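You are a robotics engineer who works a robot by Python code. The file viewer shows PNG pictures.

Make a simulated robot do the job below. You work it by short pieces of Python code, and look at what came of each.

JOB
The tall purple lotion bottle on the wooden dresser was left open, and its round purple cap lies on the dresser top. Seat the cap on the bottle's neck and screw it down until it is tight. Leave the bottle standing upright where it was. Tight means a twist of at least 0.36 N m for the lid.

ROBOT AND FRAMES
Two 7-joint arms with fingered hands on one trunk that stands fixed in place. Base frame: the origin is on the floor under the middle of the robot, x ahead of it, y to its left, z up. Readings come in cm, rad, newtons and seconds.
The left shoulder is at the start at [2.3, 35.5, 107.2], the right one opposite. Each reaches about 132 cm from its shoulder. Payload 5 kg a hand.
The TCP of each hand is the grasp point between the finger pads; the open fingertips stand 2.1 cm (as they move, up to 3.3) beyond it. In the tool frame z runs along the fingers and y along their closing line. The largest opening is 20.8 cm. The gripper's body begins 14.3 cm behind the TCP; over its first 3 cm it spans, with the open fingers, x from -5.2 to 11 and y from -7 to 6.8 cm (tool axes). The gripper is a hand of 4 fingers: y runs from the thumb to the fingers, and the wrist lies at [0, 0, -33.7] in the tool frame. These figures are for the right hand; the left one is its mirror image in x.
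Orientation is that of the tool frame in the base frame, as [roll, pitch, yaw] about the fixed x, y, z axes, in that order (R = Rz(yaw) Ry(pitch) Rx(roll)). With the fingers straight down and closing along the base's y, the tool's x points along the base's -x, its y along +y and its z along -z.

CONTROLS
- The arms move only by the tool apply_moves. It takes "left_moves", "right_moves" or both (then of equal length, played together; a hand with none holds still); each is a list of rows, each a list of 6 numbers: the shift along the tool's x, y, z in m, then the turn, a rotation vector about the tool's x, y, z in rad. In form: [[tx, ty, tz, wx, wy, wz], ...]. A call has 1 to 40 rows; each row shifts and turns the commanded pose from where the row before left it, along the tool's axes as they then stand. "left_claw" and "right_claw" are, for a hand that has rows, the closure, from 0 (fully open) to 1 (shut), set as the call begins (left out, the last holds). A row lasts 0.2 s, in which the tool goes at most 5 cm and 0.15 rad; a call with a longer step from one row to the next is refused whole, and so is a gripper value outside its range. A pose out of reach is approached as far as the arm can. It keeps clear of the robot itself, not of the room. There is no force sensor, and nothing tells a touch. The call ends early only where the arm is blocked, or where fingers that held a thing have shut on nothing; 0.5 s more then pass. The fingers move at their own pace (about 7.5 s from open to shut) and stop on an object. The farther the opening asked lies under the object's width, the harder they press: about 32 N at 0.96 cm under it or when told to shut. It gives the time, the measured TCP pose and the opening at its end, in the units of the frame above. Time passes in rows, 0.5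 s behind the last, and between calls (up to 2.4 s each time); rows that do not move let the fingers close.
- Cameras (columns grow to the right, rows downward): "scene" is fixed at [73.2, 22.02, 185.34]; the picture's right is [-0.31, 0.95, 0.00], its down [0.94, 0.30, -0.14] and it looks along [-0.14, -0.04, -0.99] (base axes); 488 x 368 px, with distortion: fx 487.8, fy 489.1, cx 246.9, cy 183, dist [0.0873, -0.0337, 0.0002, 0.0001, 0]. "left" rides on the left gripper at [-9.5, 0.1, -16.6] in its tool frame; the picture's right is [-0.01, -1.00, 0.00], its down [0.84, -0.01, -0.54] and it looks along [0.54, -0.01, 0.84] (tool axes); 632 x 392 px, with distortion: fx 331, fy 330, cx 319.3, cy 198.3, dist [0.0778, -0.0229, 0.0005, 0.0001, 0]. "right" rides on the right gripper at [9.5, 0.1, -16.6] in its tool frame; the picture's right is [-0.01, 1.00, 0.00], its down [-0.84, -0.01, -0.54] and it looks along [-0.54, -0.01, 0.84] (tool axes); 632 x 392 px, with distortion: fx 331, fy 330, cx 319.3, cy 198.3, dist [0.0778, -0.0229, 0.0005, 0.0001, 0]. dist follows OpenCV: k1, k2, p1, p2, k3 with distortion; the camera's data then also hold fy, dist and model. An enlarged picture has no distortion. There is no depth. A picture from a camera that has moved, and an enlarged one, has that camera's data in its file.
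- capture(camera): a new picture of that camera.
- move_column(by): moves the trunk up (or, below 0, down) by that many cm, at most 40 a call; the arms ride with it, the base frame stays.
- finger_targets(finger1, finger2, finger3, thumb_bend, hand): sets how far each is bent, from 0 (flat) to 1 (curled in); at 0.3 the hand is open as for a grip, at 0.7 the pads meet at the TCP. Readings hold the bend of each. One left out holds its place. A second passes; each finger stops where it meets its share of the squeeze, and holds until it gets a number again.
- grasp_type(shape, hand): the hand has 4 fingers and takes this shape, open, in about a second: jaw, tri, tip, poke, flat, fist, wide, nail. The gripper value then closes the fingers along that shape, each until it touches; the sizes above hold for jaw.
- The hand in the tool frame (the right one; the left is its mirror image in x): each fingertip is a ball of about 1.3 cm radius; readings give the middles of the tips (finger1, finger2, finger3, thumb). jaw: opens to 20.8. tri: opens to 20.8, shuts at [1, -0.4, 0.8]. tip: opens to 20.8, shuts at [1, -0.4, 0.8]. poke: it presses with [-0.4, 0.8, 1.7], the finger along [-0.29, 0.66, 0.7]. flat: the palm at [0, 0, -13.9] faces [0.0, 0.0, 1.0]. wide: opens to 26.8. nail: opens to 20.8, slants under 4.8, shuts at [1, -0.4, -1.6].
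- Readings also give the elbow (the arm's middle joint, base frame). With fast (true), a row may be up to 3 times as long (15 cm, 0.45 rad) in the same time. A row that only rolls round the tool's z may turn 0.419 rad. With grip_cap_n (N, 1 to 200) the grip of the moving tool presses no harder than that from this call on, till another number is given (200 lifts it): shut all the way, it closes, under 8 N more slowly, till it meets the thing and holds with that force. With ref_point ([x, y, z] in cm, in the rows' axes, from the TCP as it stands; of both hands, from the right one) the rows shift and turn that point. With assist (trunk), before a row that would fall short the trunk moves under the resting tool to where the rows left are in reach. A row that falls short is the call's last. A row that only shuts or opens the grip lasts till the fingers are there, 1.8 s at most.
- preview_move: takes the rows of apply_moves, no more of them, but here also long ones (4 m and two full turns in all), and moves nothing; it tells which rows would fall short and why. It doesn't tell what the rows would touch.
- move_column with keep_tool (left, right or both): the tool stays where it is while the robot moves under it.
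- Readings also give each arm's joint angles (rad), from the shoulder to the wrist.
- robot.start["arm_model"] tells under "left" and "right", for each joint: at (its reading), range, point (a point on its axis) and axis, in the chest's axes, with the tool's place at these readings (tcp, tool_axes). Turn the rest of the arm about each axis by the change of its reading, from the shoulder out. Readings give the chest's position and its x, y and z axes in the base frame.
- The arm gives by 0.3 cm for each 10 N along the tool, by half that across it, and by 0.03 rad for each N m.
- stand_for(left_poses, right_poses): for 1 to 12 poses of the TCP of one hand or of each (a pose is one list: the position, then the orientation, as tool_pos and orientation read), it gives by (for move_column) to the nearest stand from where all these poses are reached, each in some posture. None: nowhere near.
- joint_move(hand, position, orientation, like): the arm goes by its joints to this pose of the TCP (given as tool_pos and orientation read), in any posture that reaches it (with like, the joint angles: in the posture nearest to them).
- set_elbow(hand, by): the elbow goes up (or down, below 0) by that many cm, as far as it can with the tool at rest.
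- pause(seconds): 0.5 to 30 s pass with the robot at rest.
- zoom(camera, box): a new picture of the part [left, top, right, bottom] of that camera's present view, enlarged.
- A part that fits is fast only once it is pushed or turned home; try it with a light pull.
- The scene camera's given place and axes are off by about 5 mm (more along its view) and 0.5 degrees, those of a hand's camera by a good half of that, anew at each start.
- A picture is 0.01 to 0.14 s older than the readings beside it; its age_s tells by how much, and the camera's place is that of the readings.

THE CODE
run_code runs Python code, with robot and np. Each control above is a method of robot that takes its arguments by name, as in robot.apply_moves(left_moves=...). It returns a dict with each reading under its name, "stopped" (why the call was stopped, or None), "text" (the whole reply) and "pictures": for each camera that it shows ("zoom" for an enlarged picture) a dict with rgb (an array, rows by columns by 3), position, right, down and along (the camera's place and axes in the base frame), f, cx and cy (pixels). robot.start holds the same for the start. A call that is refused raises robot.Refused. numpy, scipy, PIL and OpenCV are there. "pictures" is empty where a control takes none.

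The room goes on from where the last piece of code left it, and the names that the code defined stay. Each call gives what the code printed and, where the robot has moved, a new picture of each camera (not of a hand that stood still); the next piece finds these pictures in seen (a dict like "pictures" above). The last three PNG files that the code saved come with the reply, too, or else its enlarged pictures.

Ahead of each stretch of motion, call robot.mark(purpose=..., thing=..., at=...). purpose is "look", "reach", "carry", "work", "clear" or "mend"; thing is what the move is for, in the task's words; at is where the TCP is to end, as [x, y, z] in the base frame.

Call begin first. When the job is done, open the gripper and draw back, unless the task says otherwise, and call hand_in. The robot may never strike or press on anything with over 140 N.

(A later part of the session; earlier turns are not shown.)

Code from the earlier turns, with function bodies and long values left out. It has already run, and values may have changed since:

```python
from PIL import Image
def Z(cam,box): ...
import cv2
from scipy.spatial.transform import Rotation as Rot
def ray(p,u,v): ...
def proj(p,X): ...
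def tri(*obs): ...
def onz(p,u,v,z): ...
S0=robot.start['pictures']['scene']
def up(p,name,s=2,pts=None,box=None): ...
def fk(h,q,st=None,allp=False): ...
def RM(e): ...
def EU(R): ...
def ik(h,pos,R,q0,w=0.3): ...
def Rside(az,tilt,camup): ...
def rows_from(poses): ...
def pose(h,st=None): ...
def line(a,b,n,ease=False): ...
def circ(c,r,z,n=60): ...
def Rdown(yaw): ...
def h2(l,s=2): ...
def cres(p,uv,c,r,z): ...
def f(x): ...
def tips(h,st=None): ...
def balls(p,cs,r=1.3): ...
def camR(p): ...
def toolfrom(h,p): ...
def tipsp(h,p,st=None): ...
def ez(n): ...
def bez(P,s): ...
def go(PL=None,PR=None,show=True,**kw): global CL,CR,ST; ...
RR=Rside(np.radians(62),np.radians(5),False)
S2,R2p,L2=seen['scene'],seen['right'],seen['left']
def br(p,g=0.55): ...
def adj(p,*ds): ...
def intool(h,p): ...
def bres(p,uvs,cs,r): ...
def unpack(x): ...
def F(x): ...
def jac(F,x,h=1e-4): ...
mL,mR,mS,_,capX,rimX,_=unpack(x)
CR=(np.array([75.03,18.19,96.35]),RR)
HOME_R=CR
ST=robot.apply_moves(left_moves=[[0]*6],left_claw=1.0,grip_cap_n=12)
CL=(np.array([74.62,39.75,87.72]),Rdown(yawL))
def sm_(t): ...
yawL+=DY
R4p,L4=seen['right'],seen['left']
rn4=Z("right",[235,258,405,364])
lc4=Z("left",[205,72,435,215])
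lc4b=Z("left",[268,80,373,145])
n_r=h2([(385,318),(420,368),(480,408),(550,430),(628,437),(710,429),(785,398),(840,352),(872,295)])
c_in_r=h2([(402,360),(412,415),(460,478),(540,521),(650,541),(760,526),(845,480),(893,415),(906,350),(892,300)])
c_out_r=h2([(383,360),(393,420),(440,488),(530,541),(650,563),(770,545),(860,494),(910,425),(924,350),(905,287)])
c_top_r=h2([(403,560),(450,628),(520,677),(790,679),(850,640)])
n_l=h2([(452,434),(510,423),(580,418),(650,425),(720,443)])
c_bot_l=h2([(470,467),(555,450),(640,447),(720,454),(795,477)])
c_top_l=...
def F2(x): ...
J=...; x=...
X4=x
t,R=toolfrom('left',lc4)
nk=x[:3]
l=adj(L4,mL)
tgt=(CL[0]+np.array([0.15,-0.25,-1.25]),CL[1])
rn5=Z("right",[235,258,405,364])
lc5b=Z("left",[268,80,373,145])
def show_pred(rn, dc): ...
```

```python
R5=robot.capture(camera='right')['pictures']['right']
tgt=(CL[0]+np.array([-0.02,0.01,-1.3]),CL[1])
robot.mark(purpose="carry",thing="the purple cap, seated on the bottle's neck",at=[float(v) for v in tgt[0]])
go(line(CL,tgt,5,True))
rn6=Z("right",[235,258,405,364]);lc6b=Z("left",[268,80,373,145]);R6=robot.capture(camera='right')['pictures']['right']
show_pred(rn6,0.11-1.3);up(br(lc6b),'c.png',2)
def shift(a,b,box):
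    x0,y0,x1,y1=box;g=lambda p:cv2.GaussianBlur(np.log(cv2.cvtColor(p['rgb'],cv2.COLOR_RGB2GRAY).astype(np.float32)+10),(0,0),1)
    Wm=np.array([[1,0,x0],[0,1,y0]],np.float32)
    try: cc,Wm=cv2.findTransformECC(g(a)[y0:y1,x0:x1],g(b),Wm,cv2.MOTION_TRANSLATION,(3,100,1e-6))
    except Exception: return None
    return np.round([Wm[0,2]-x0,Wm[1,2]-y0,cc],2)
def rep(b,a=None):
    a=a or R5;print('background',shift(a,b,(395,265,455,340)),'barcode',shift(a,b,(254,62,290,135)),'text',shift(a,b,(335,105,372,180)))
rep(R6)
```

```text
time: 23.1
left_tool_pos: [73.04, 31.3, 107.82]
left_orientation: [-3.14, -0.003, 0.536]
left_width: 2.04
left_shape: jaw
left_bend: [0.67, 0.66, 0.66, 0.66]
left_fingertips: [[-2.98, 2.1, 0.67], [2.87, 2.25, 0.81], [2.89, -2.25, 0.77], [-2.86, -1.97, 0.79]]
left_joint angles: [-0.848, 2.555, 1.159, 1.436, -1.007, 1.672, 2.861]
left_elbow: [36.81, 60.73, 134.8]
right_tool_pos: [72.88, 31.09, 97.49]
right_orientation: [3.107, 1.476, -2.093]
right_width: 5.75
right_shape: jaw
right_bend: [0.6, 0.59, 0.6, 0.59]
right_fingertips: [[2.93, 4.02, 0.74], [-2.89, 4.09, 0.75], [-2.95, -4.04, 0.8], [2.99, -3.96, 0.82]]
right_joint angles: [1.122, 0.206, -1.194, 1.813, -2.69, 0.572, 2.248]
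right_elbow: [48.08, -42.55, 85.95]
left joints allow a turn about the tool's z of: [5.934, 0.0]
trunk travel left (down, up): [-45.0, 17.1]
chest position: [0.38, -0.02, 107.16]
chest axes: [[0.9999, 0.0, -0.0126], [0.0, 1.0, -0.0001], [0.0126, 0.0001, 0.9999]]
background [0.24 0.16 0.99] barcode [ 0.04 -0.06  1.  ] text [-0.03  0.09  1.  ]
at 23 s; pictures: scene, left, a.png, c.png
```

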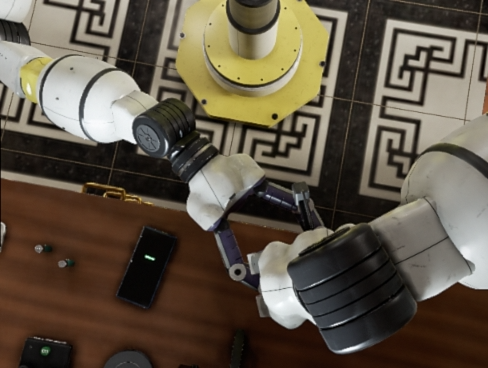

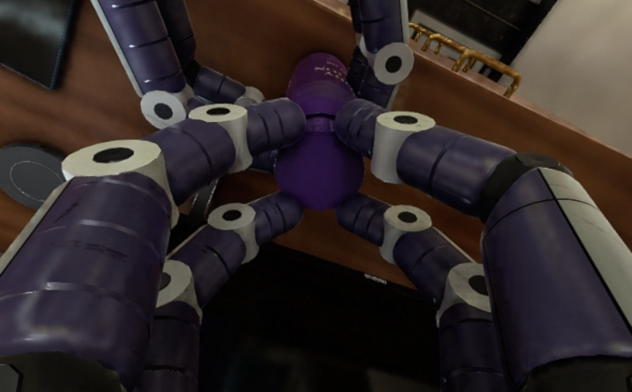

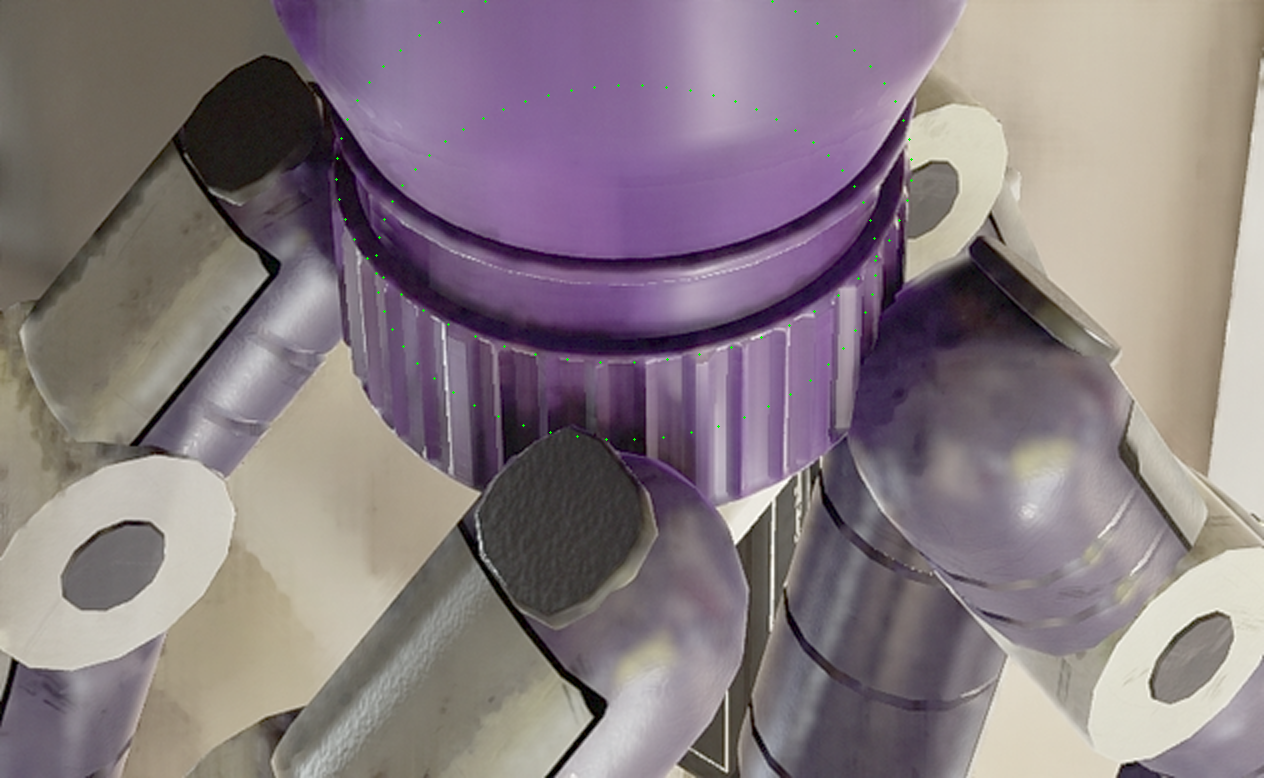

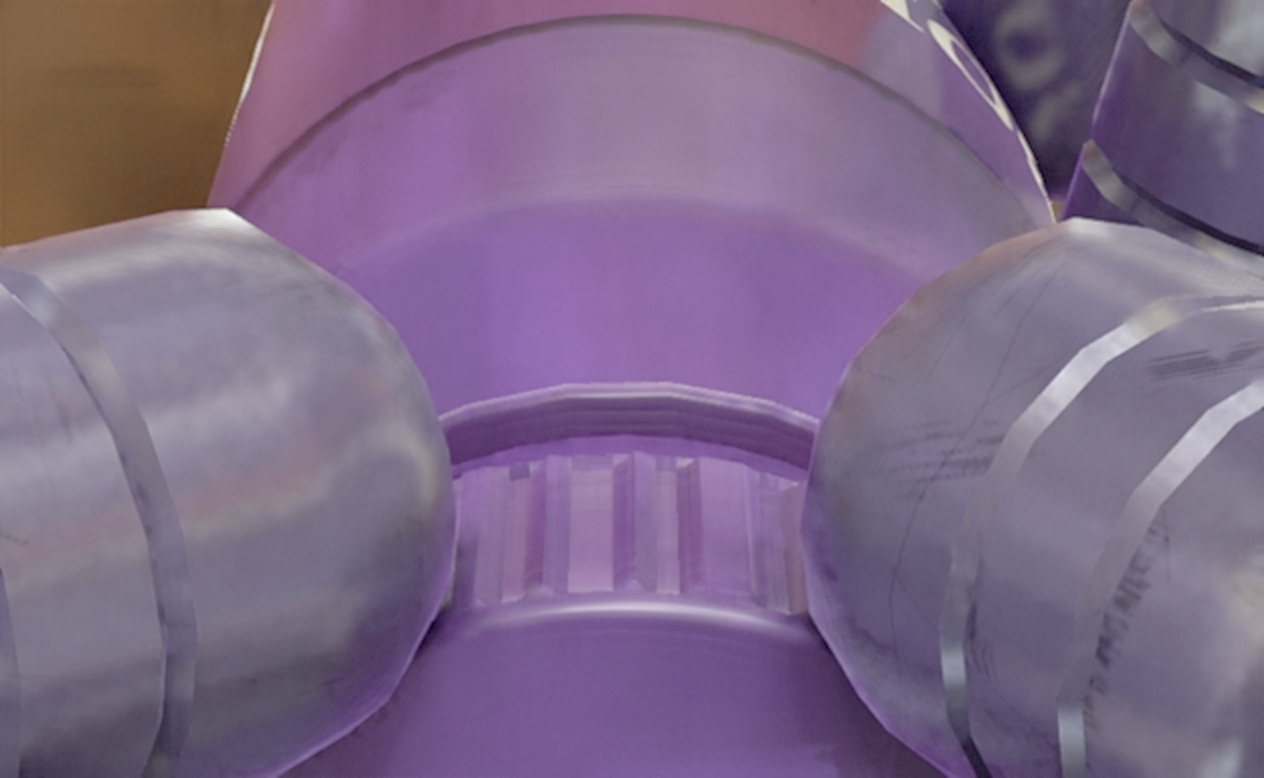

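```python
tgt=(CL[0]+np.array([-0.03,0.03,-0.35]),CL[1])
robot.mark(purpose="work",thing="the purple cap, seated on the thread",at=[float(v) for v in tgt[0]])
go(line(CL,tgt,2))
rn7=Z("right",[235,258,405,364]);lc7b=Z("left",[268,80,373,145]);R7=robot.capture(camera='right')['pictures']['right']
show_pred(rn7,0.11-1.65);up(br(lc7b),'c.png',2);rep(R7)
```

```text
time: 24.0
left_tool_pos: [73.07, 31.38, 107.6]
left_orientation: [-3.14, -0.003, 0.536]
left_width: 2.04
left_shape: jaw
left_bend: [0.67, 0.66, 0.66, 0.66]
left_fingertips: [[-2.98, 2.1, 0.67], [2.87, 2.25, 0.81], [2.89, -2.25, 0.77], [-2.86, -1.97, 0.79]]
left_joint angles: [-0.848, 2.553, 1.155, 1.44, -1.009, 1.667, 2.862]
left_elbow: [36.61, 60.98, 134.6]
right_tool_pos: [72.8, 30.97, 97.41]
right_orientation: [3.098, 1.474, -2.103]
right_width: 5.75
right_shape: jaw
right_bend: [0.6, 0.59, 0.6, 0.59]
right_fingertips: [[2.93, 4.02, 0.74], [-2.89, 4.09, 0.75], [-2.95, -4.04, 0.8], [2.99, -3.96, 0.82]]
right_joint angles: [1.122, 0.206, -1.194, 1.813, -2.69, 0.572, 2.248]
right_elbow: [48.08, -42.55, 85.95]
left joints allow a turn about the tool's z of: [5.934, 0.0]
trunk travel left (down, up): [-45.0, 17.1]
chest position: [0.38, -0.02, 107.16]
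chest axes: [[0.9999, 0.0, -0.0127], [0.0, 1.0, -0.0001], [0.0127, 0.0001, 0.9999]]
background [0.4  0.41 0.99] barcode [-0.02 -0.2   1.  ] text [-0.06 -0.11  0.99]
at 24 s; pictures: scene, a.png, c.png
```

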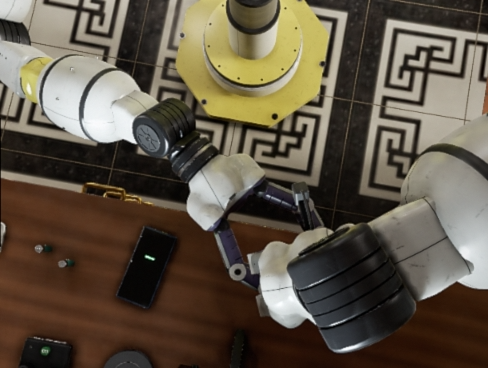

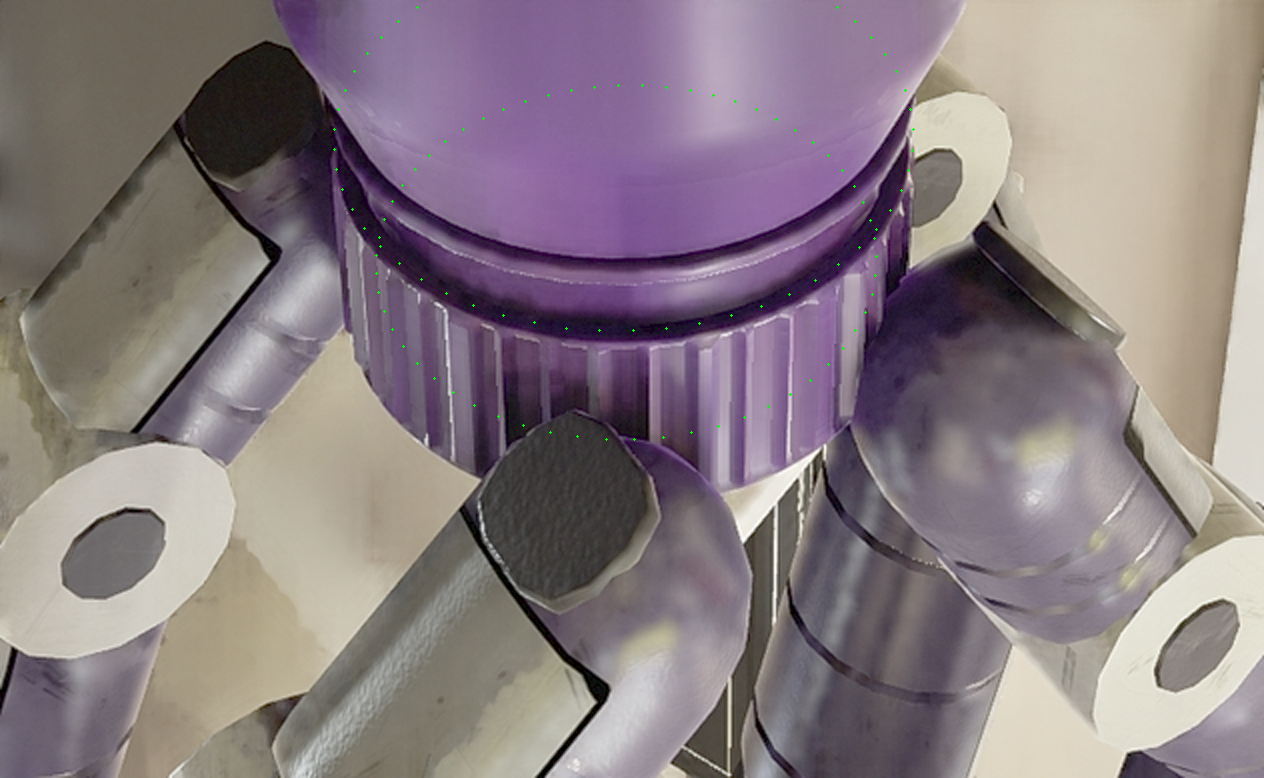

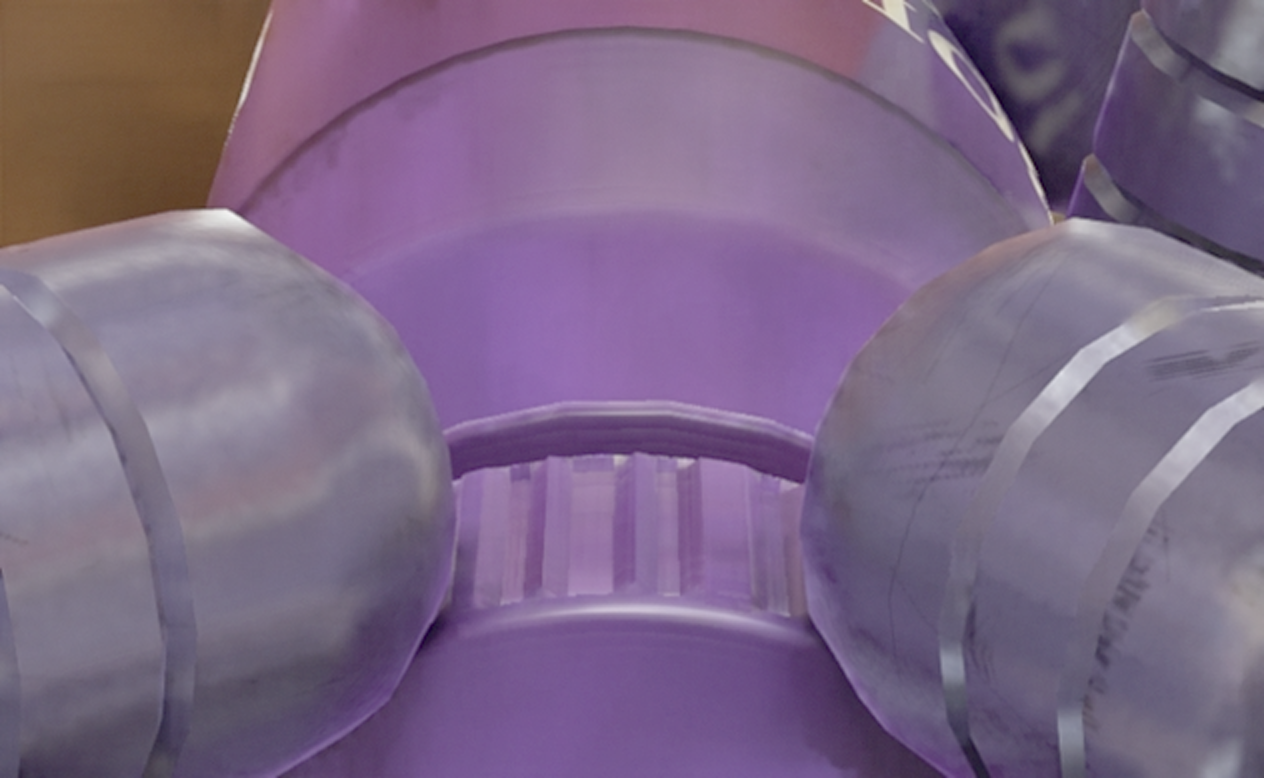

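```python
def turn(a,dz,n,**kw):
    global yawL
    P=[(CL[0]-np.array([0,0,dz*s]),Rdown(yawL-a*s)) for s in np.linspace(0,1,n+1)]
    go(P,**kw);yawL-=a
    e=Rot.from_matrix(CL[1].T@pose('left')[1]).as_rotvec();print('cmd',CL[0],'lag about z',-e[2].round(4))
def look():
    a=Z("right",[235,258,405,364]);b=Z("left",[268,80,373,145]);R=robot.capture(camera='right')['pictures']['right']
    show_pred(a,0.11-1.65);up(br(b),'c.png',2);rep(R);return a,b,R
robot.mark(purpose="work",thing="the purple cap, screwed down clockwise",at=[float(v) for v in CL[0]-[0,0,.25]])
turn(4.0,0.25,27)
k8=look()
```

```text
time: 29.9
left_tool_pos: [73.15, 31.4, 107.37]
left_orientation: [3.138, 0.002, 2.811]
left_width: 2.02
left_shape: jaw
left_bend: [0.67, 0.67, 0.66, 0.66]
left_fingertips: [[-2.98, 2.1, 0.67], [2.87, 2.25, 0.81], [2.89, -2.25, 0.77], [-3.01, -2.05, 0.82]]
left_joint angles: [-0.901, 2.538, 1.234, 1.442, -1.058, 1.703, -1.121]
left_elbow: [37.62, 61.61, 133.04]
right_tool_pos: [72.76, 30.97, 97.42]
right_orientation: [3.119, 1.476, -2.087]
right_width: 5.75
right_shape: jaw
right_bend: [0.59, 0.59, 0.6, 0.59]
right_fingertips: [[2.93, 4.02, 0.74], [-2.89, 4.09, 0.75], [-2.95, -4.04, 0.8], [2.99, -3.96, 0.82]]
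right_joint angles: [1.119, 0.206, -1.192, 1.815, -2.693, 0.576, 2.244]
right_elbow: [48.44, -42.84, 85.71]
left joints allow a turn about the tool's z of: [1.92, -4.014]
trunk travel left (down, up): [-45.0, 17.1]
chest position: [0.38, -0.02, 107.21]
chest axes: [[0.9999, 0.0001, -0.0126], [-0.0001, 1.0, -0.0001], [0.0126, 0.0001, 0.9999]]
cmd [ 73.1   31.29 107.35] lag about z -0.006
background [0.36 0.4  1.  ] barcode [ 0.23 -0.31  1.  ] text [ 0.18 -0.23  1.  ]
at 30 s; pictures: scene, left, a.png, c.png
```

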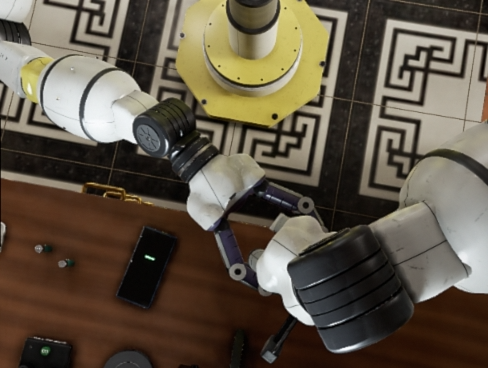

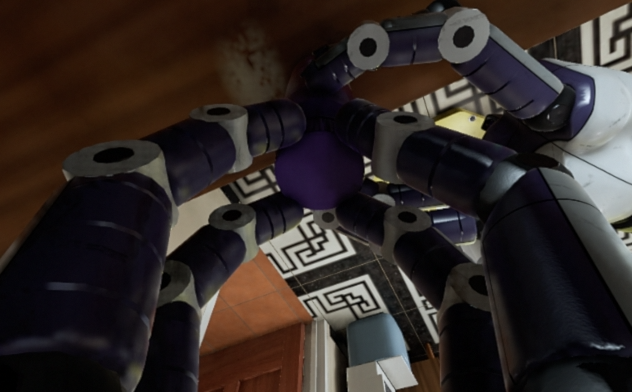

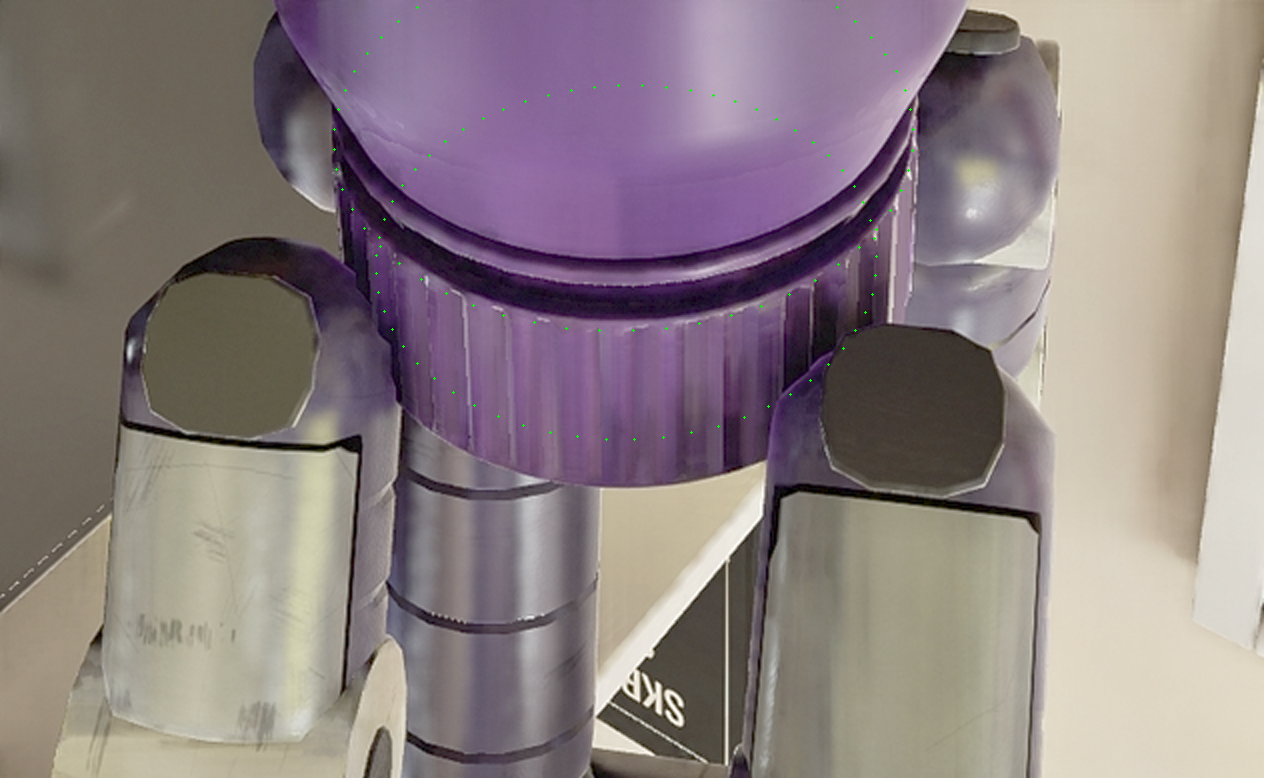

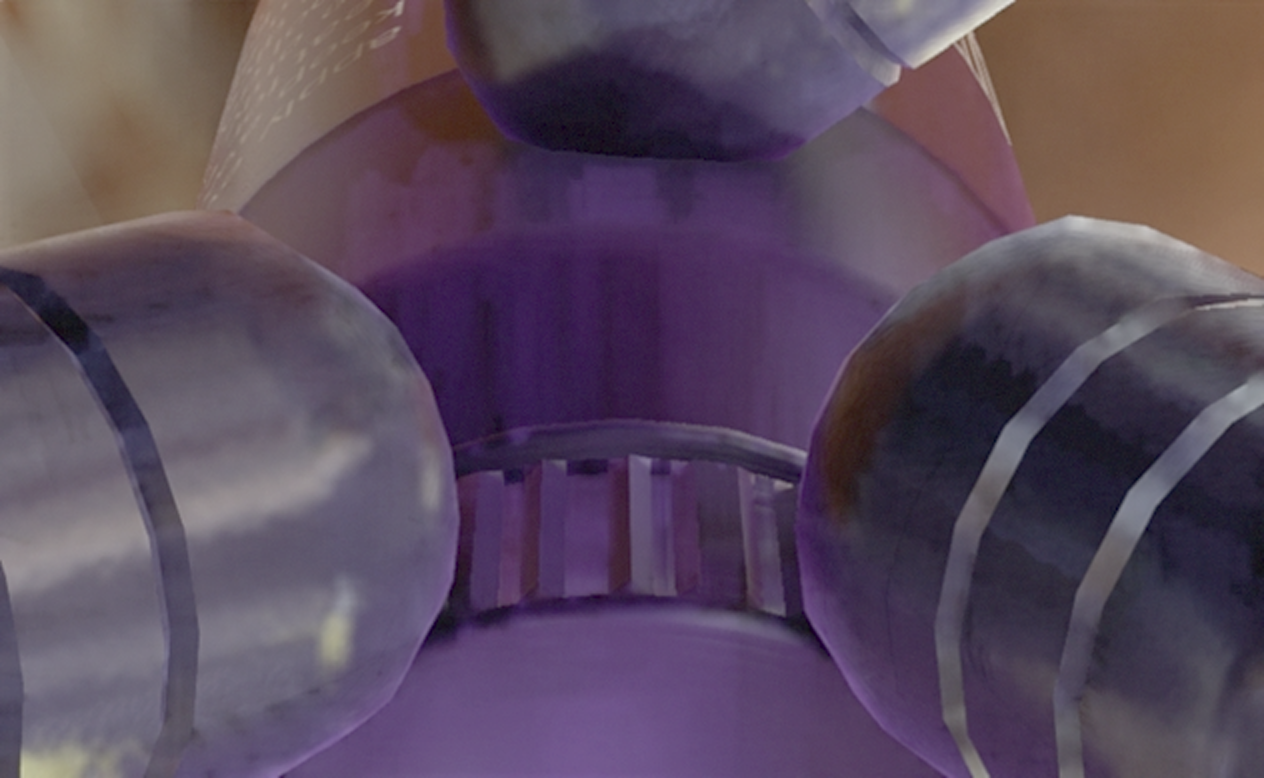

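```python
turn(1.15,0.06,8)
k9=look()
```

```text
time: 32.2
left_tool_pos: [73.17, 31.49, 107.26]
left_orientation: [3.136, 0.0, 1.694]
left_width: 1.81
left_shape: jaw
left_bend: [0.67, 0.69, 0.67, 0.67]
left_fingertips: [[-2.87, 2.24, 0.81], [2.87, 1.56, 0.65], [2.93, -2.23, 0.83], [-3.44, -1.69, 0.66]]
left_joint angles: [-0.902, 2.532, 1.241, 1.447, -1.061, 1.703, -2.234]
left_elbow: [37.67, 61.95, 132.76]
right_tool_pos: [72.79, 30.8, 97.51]
right_orientation: [3.117, 1.485, -2.109]
right_width: 5.8
right_shape: jaw
right_bend: [0.59, 0.58, 0.61, 0.59]
right_fingertips: [[2.95, 4.21, 0.95], [-3.03, 4.35, 0.91], [-2.95, -3.81, 0.53], [3.08, -3.8, 0.61]]
right_joint angles: [1.091, 0.192, -1.169, 1.827, -2.745, 0.607, 2.26]
right_elbow: [47.74, -42.0, 84.71]
left joints allow a turn about the tool's z of: [0.698, -5.236]
trunk travel left (down, up): [-45.0, 17.1]
chest position: [0.38, -0.02, 107.17]
chest axes: [[0.9999, 0.0001, -0.0126], [-0.0001, 1.0, -0.0001], [0.0126, 0.0001, 0.9999]]
cmd [ 73.1   31.29 107.29] lag about z 0.027
background [2.56 1.1  0.92] barcode [7.23 0.25 0.94] text [-0.19  0.67  0.81]
at 32 s; pictures: scene, left, a.png, c.png
```

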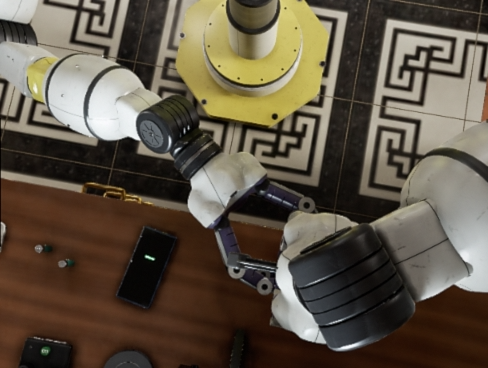

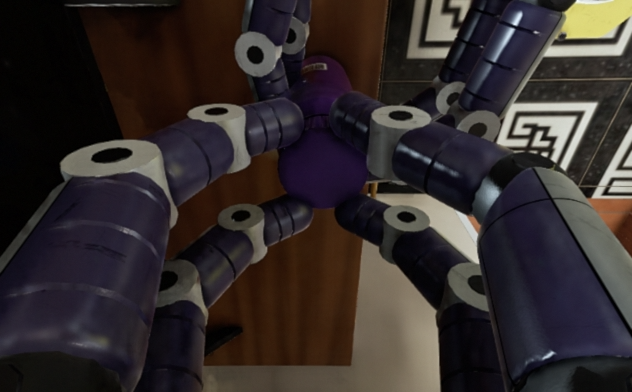

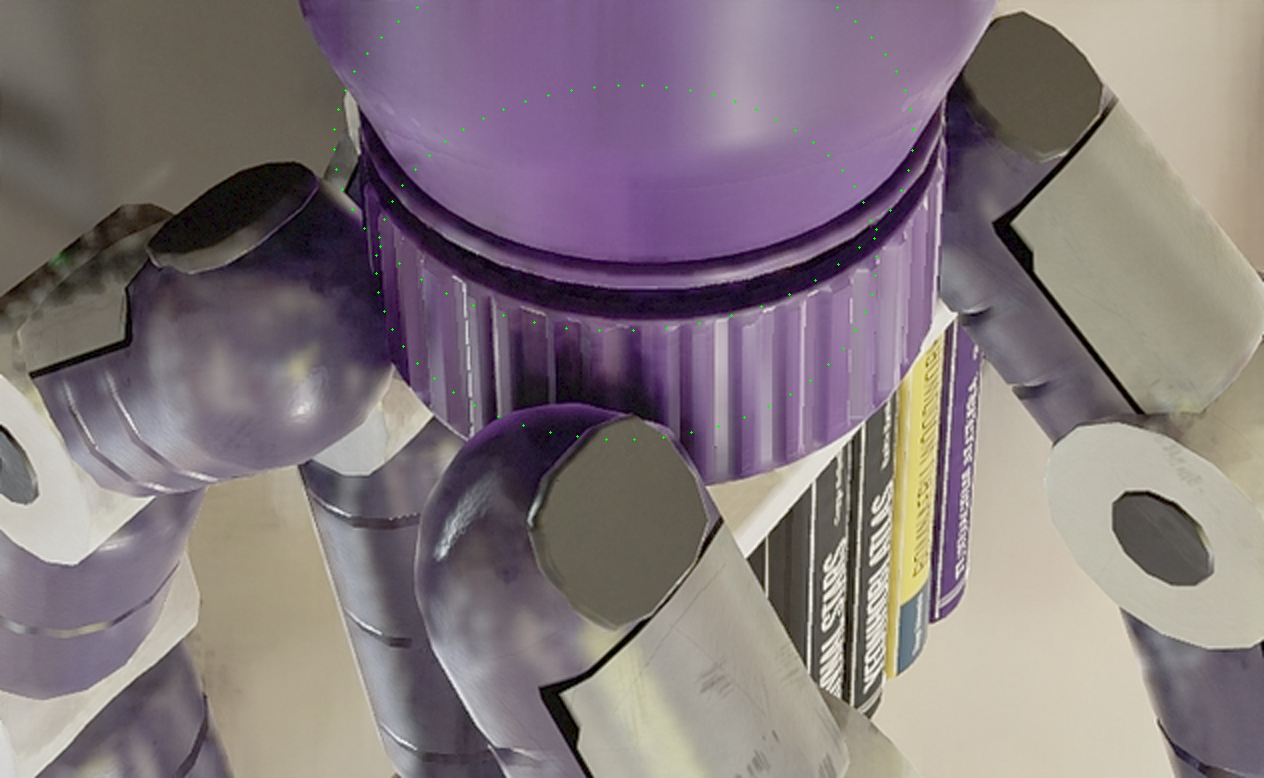

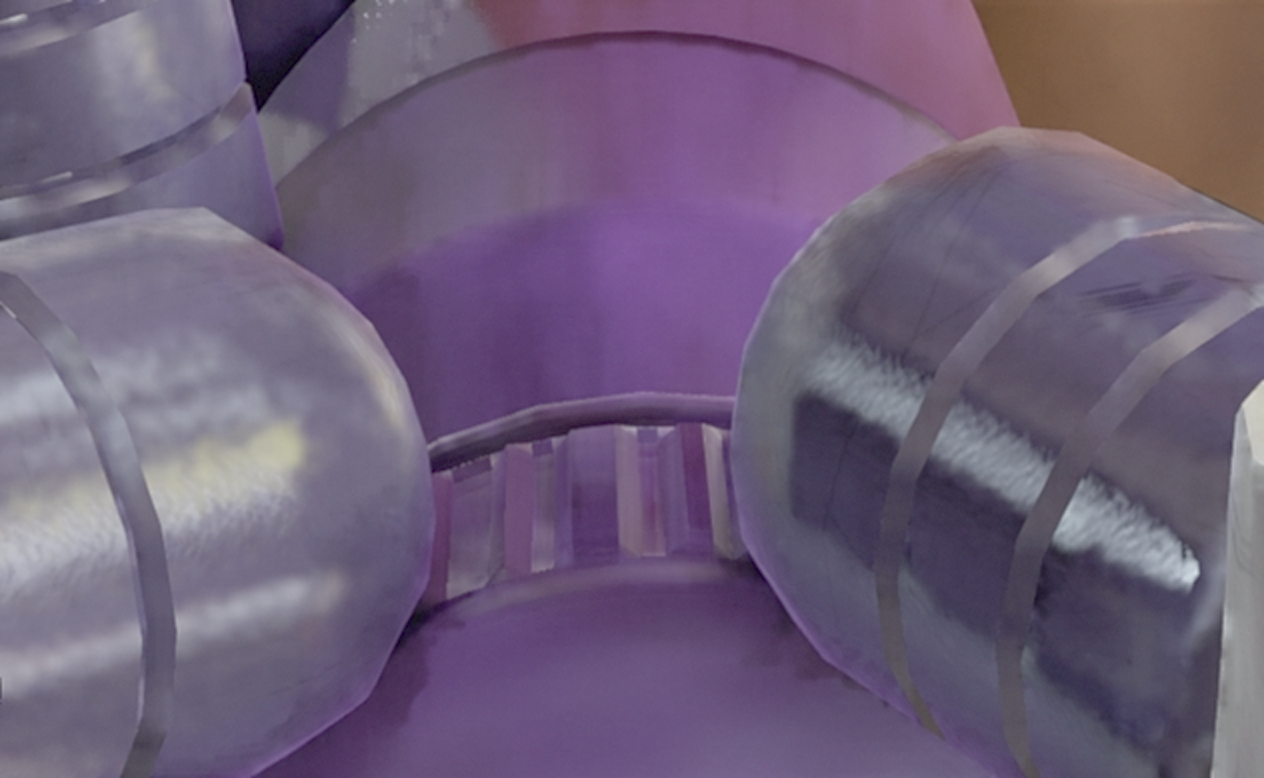

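```python
for nm,k,y in (('free',k8,yawL+1.15),('now',k9,yawL)):
    Rl=toolfrom('left',k[1])[1];Rr=toolfrom('right',k[2])[1]
    print(nm,'left',Rot.from_matrix(Rl@Rdown(y).T).as_rotvec(),'right',Rot.from_matrix(Rr@RR.T).as_rotvec(),toolfrom('right',k[2])[0])
Ln=robot.capture(camera='left')['pictures']['left'];Rn=robot.capture(camera='right')['pictures']['right']
print('rest left',Rot.from_matrix(toolfrom('left',Ln)[1]@Rdown(yawL).T).as_rotvec(),'right',Rot.from_matrix(toolfrom('right',Rn)[1]@RR.T).as_rotvec())
rep(Rn,k8[2]);print(shift(k8[2],Rn,(425,300,462,345)),shift(k8[2],Rn,(20,5,200,60)))
up(br(k8[2]),'a.png',2);up(br(Rn),'b.png',2)
```

```text
free left [ 0.004  0.    -0.005] right [-0.001  0.008 -0.002] [72.898 30.97  97.477]
now left [ 0.004 -0.004  0.027] right [ 0.007  0.004 -0.03 ] [72.939 30.961 97.572]
rest left [ 0.004 -0.004  0.027] right [ 0.007  0.004 -0.03 ]
background [2.62 1.25 0.93] barcode [7.   0.5  0.94] text [-0.3   0.75  0.8 ]
[ 0.27 -0.84  0.98] [11.26 -3.86  0.98]
at 32 s; pictures: a.png, b.png
```

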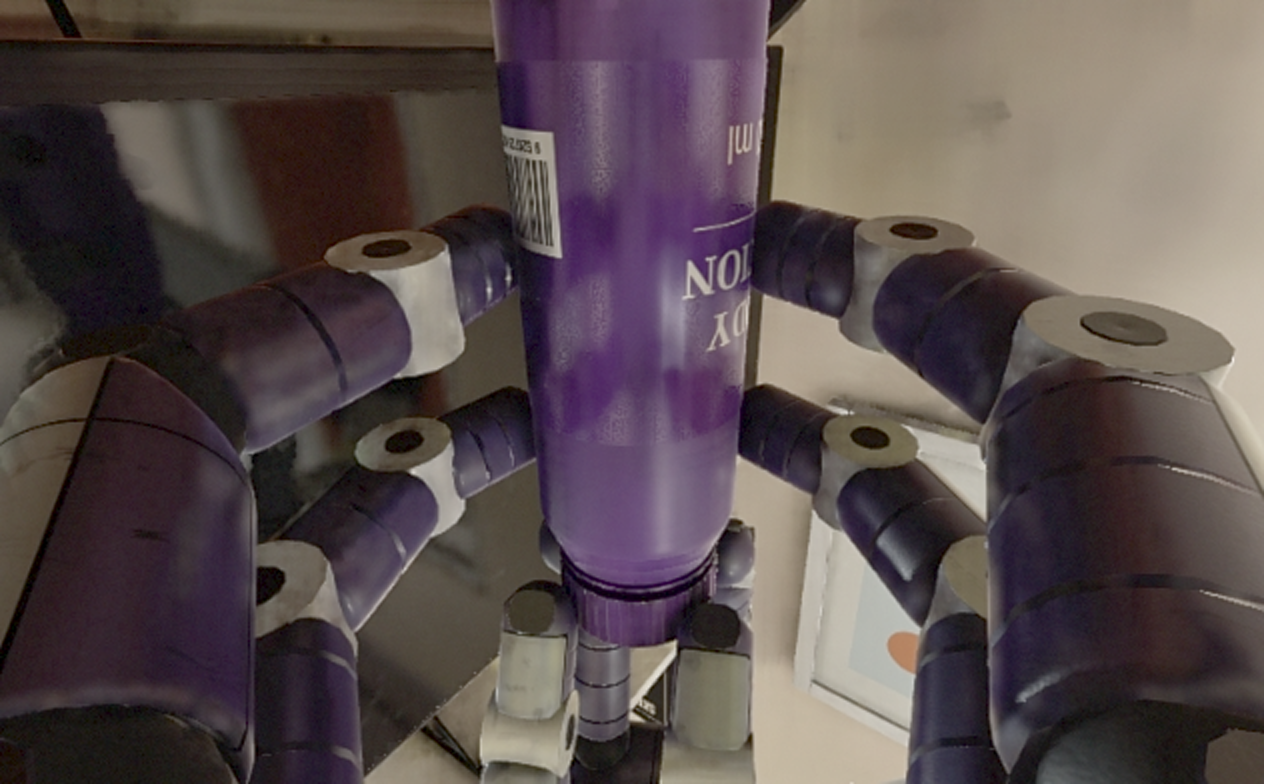

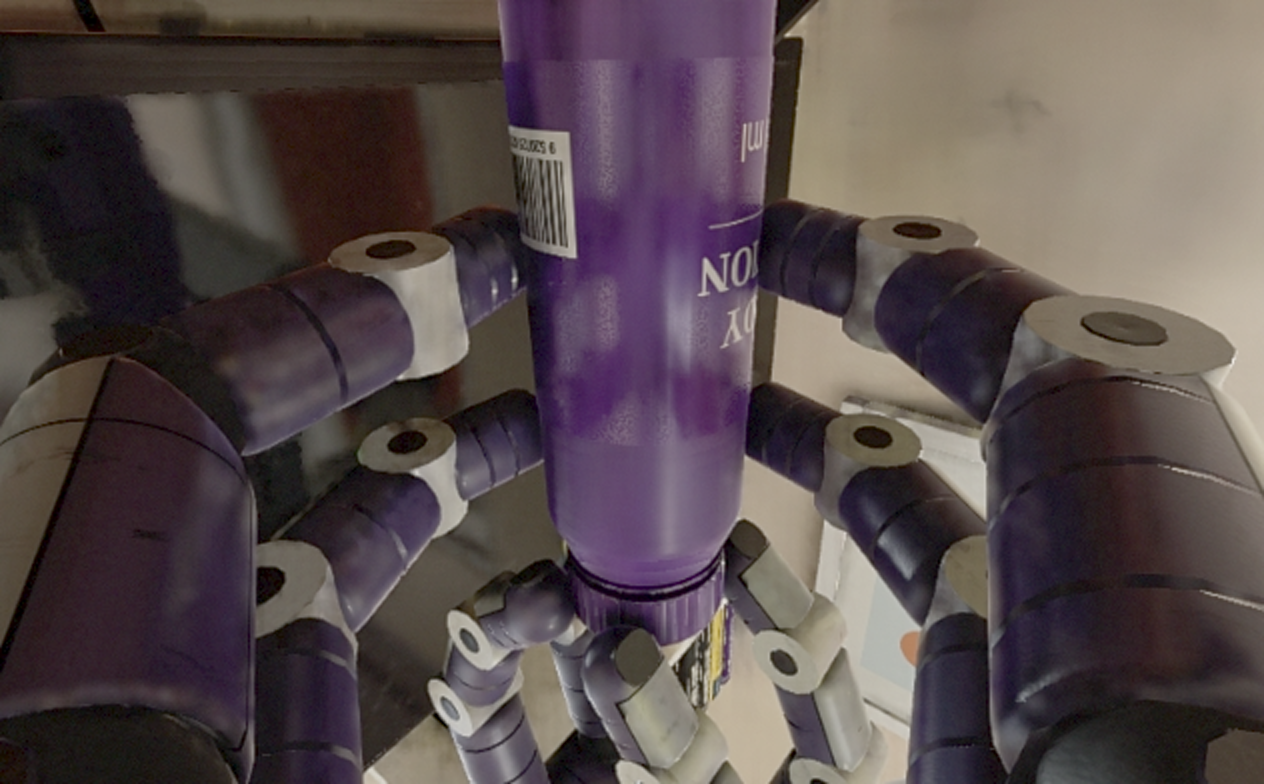

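```python
endL=np.array([58.,40.,121.])
robot.mark(purpose="clear",thing="the tightened purple cap",at=[float(v) for v in endL])
P=[CL]*5+[(bez([CL[0],CL[0]+[0,0,7],CL[0]+[0,0,13],endL],s),CL[1]) for s in ez(12)]
go(P,left_claw=0.62)
k10=look()
```

```text
time: 36.7
left_tool_pos: [57.85, 39.87, 120.96]
left_orientation: [3.127, 0.001, 1.668]
left_width: 7.9
left_shape: jaw
left_bend: [0.55, 0.55, 0.55, 0.55]
left_fingertips: [[-2.89, 5.16, 0.77], [2.86, 5.2, 0.77], [2.92, -5.16, 0.78], [-2.87, -5.28, 0.74]]
left_joint angles: [-0.59, 2.34, 1.204, 1.627, -0.909, 1.883, -2.238]
left_elbow: [24.94, 69.92, 137.51]
right_tool_pos: [72.79, 30.96, 97.41]
right_orientation: [3.118, 1.48, -2.082]
right_width: 5.76
right_shape: jaw
right_bend: [0.59, 0.59, 0.6, 0.59]
right_fingertips: [[2.88, 4.08, 0.8], [-2.85, 4.03, 0.8], [-2.81, -3.96, 0.7], [2.83, -4.0, 0.66]]
right_joint angles: [1.119, 0.208, -1.19, 1.815, -2.69, 0.569, 2.241]
right_elbow: [48.12, -42.8, 85.73]
left joints allow a turn about the tool's z of: [0.873, -5.411]
trunk travel left (down, up): [-45.0, 17.1]
chest position: [0.41, -0.02, 107.18]
chest axes: [[0.9999, -0.0001, -0.0129], [0.0001, 1.0, -0.0001], [0.0129, 0.0001, 0.9999]]
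background [-0.35 -0.95  1.  ] barcode [1.7  0.94 0.98] text [1.55 0.04 0.99]
at 37 s; pictures: scene, left, a.png, c.png
```

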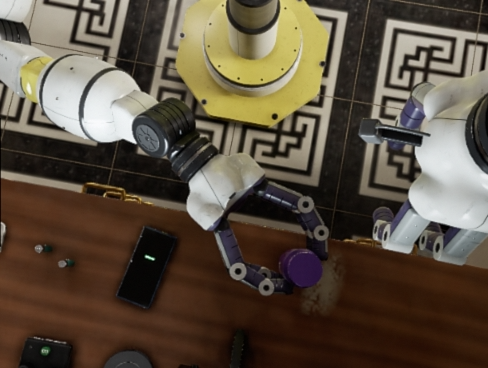

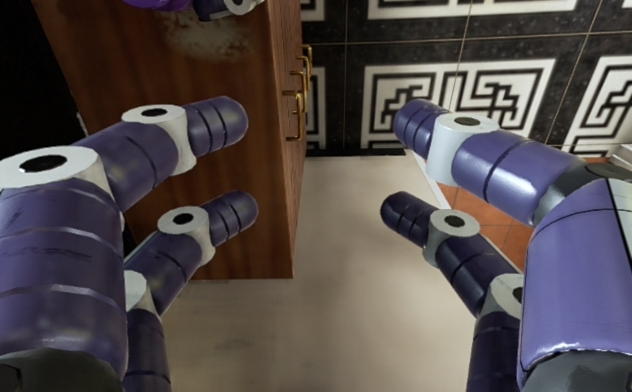

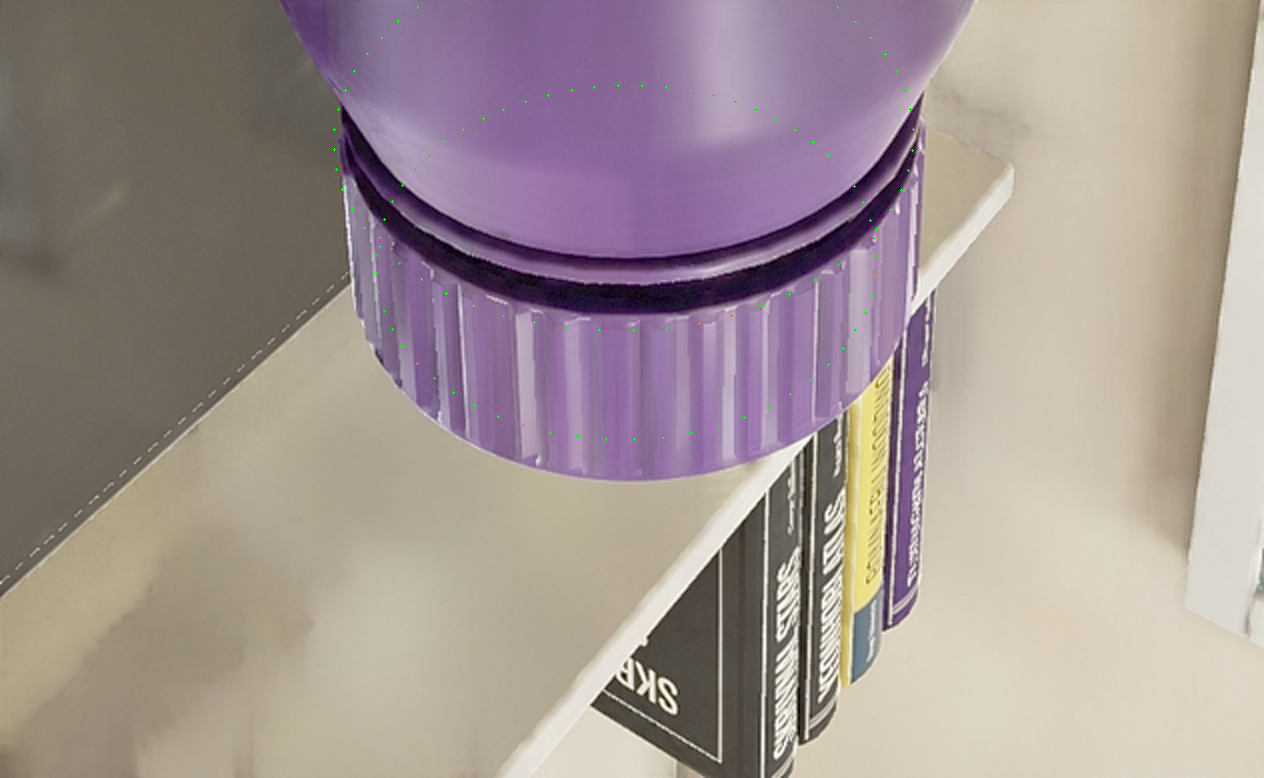

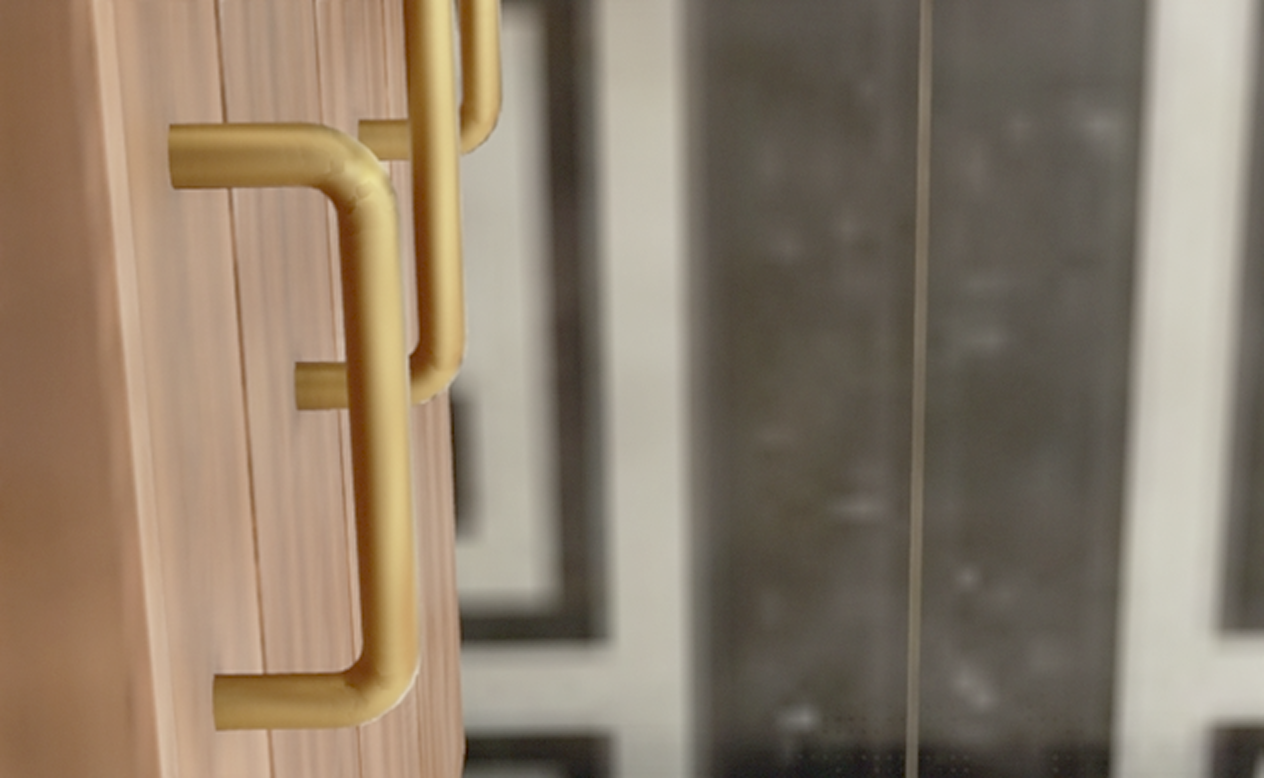

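```python
endR=HOME_R[0]+np.array([0,0.1,-0.08]);n=13
P=[(np.r_[CR[0][:2]+(endR[:2]-CR[0][:2])*sm_(i/n/.72),CR[0][2]+(endR[2]-CR[0][2])*sm_((i/n-.62)/.38)],RR) for i in range(n+1)]
robot.mark(purpose="carry",thing="the lotion bottle, back to where it stood",at=[float(v) for v in endR])
go(None,P)
R11=robot.capture(camera='right')['pictures']['right'];rep(R11);print('vs first grasp pose',shift(R2p,R11,(20,5,200,60)))
s11=Z("scene",[176,215,276,290]);up(adj(s11,mS),'c.png',2,circ(rimX,2.68,rimX[3]+.2))
```

```text
time: 39.5
left_tool_pos: [57.85, 39.85, 120.96]
left_orientation: [3.139, -0.003, 1.667]
left_width: 7.9
left_shape: jaw
left_bend: [0.55, 0.55, 0.55, 0.55]
left_fingertips: [[-2.89, 5.16, 0.77], [2.86, 5.2, 0.77], [2.92, -5.16, 0.78], [-2.87, -5.28, 0.74]]
left_joint angles: [-0.595, 2.346, 1.203, 1.618, -0.906, 1.89, -2.239]
left_elbow: [25.19, 69.3, 137.74]
right_tool_pos: [74.95, 18.2, 96.38]
right_orientation: [3.132, 1.483, -2.07]
right_width: 5.76
right_shape: jaw
right_bend: [0.59, 0.59, 0.6, 0.59]
right_fingertips: [[2.88, 4.08, 0.8], [-2.85, 4.03, 0.8], [-2.92, -3.96, 0.83], [2.83, -4.0, 0.66]]
right_joint angles: [1.14, 0.464, -1.211, 1.923, -2.546, 0.44, 2.194]
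right_elbow: [45.36, -55.24, 87.96]
right joints allow a turn about the tool's z of: [1.92, -5.585]
trunk travel left (down, up): [-45.0, 17.1]
chest position: [0.24, 0.07, 107.22]
chest axes: [[0.9999, 0.0, -0.0124], [0.0, 1.0, 0.0], [0.0124, 0.0, 0.9999]]
background [-16.9  -20.06   0.79] barcode [1.07 0.83 0.96] text [1.31 0.14 0.95]
vs first grasp pose [-3.17 -1.36  0.96]
at 40 s; pictures: scene, right, c.png
```

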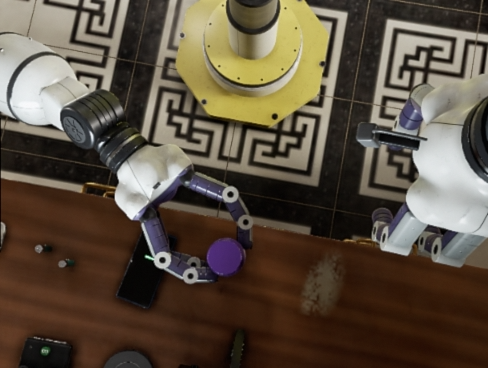

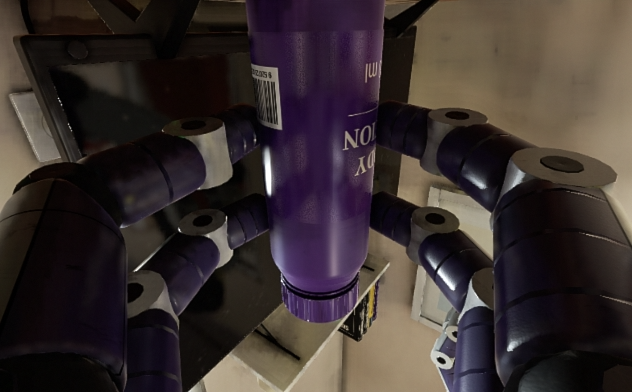

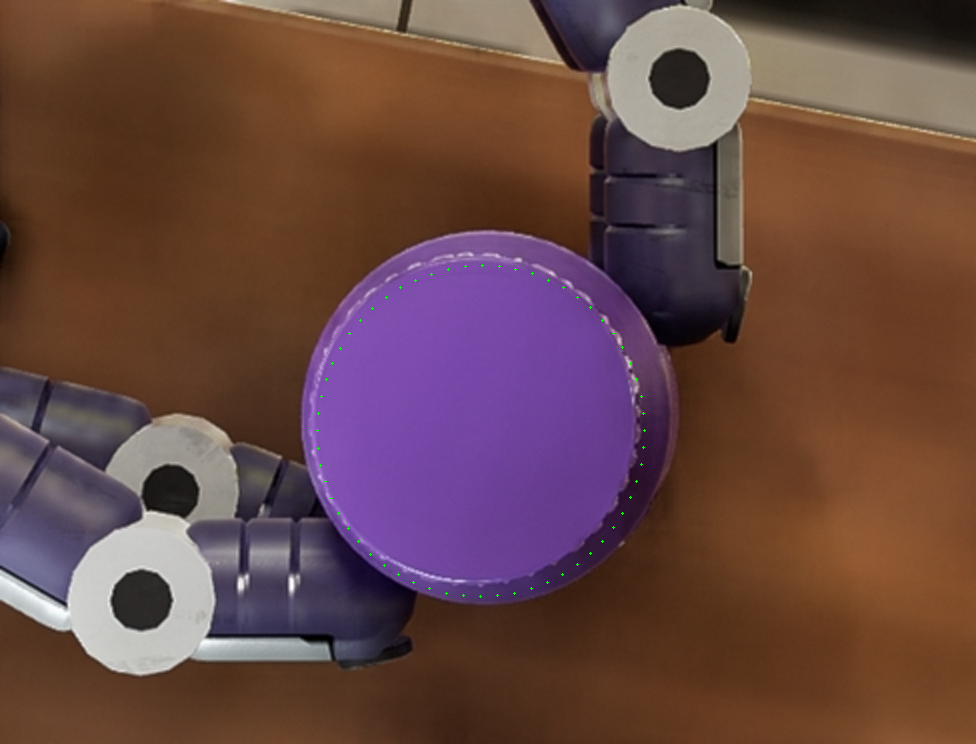

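```python
back=RR[:,2]*[1,1,0];endR=CR[0]-back*15+np.array([-3,0,7])
robot.mark(purpose="clear",thing="the closed lotion bottle",at=[float(v) for v in endR])
P=[CR]*8+[(bez([CR[0],CR[0]-back*9+[0,0,1.5],endR],s),RR) for s in ez(11)]
go(None,P,right_claw=0.3)
s12=Z("scene",[176,215,276,290]);up(adj(s12,mS),'c.png',2,circ(rimX,2.68,rimX[3]+.2))
Rf=robot.capture(camera='right')['pictures']['right'];u,v=proj(Rf,np.r_[rimX[:2],103.8])[0]
r12=Z("right",[int(u-52),int(v-32),int(u+53),int(v+33)]);up(br(r12),'a.png',2)
Sf=robot.capture(camera='scene')['pictures']['scene'];Image.fromarray(np.vstack([S0['rgb'][170:],Sf['rgb'][170:]])).resize((976,792)).save('b.png')
```

```text
time: 44.9
left_tool_pos: [57.81, 39.83, 120.98]
left_orientation: [3.137, -0.003, 1.667]
left_width: 7.9
left_shape: jaw
left_bend: [0.55, 0.55, 0.55, 0.55]
left_fingertips: [[-2.89, 5.16, 0.77], [2.86, 5.2, 0.77], [2.92, -5.16, 0.78], [-2.87, -5.28, 0.74]]
left_joint angles: [-0.595, 2.346, 1.203, 1.618, -0.904, 1.89, -2.239]
left_elbow: [25.19, 69.3, 137.74]
right_tool_pos: [65.11, 4.95, 103.26]
right_orientation: [3.115, 1.481, -2.086]
right_width: 13.89
right_shape: jaw
right_bend: [0.42, 0.42, 0.42, 0.44]
right_fingertips: [[2.93, 8.61, 0.77], [-2.86, 8.6, 0.77], [-2.86, -8.59, 0.9], [2.86, -8.42, 0.8]]
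right_joint angles: [1.166, 0.77, -1.122, 2.269, -2.431, 0.51, 2.26]
right_elbow: [38.73, -68.59, 92.92]
right joints allow a turn about the tool's z of: [1.745, -5.76]
trunk travel left (down, up): [-45.0, 17.1]
chest position: [0.21, 0.06, 107.17]
chest axes: [[0.9999, 0.0, -0.0122], [0.0, 1.0, 0.0001], [0.0122, -0.0001, 0.9999]]
at 46 s; pictures: scene, right, c.png, a.png, b.png
```

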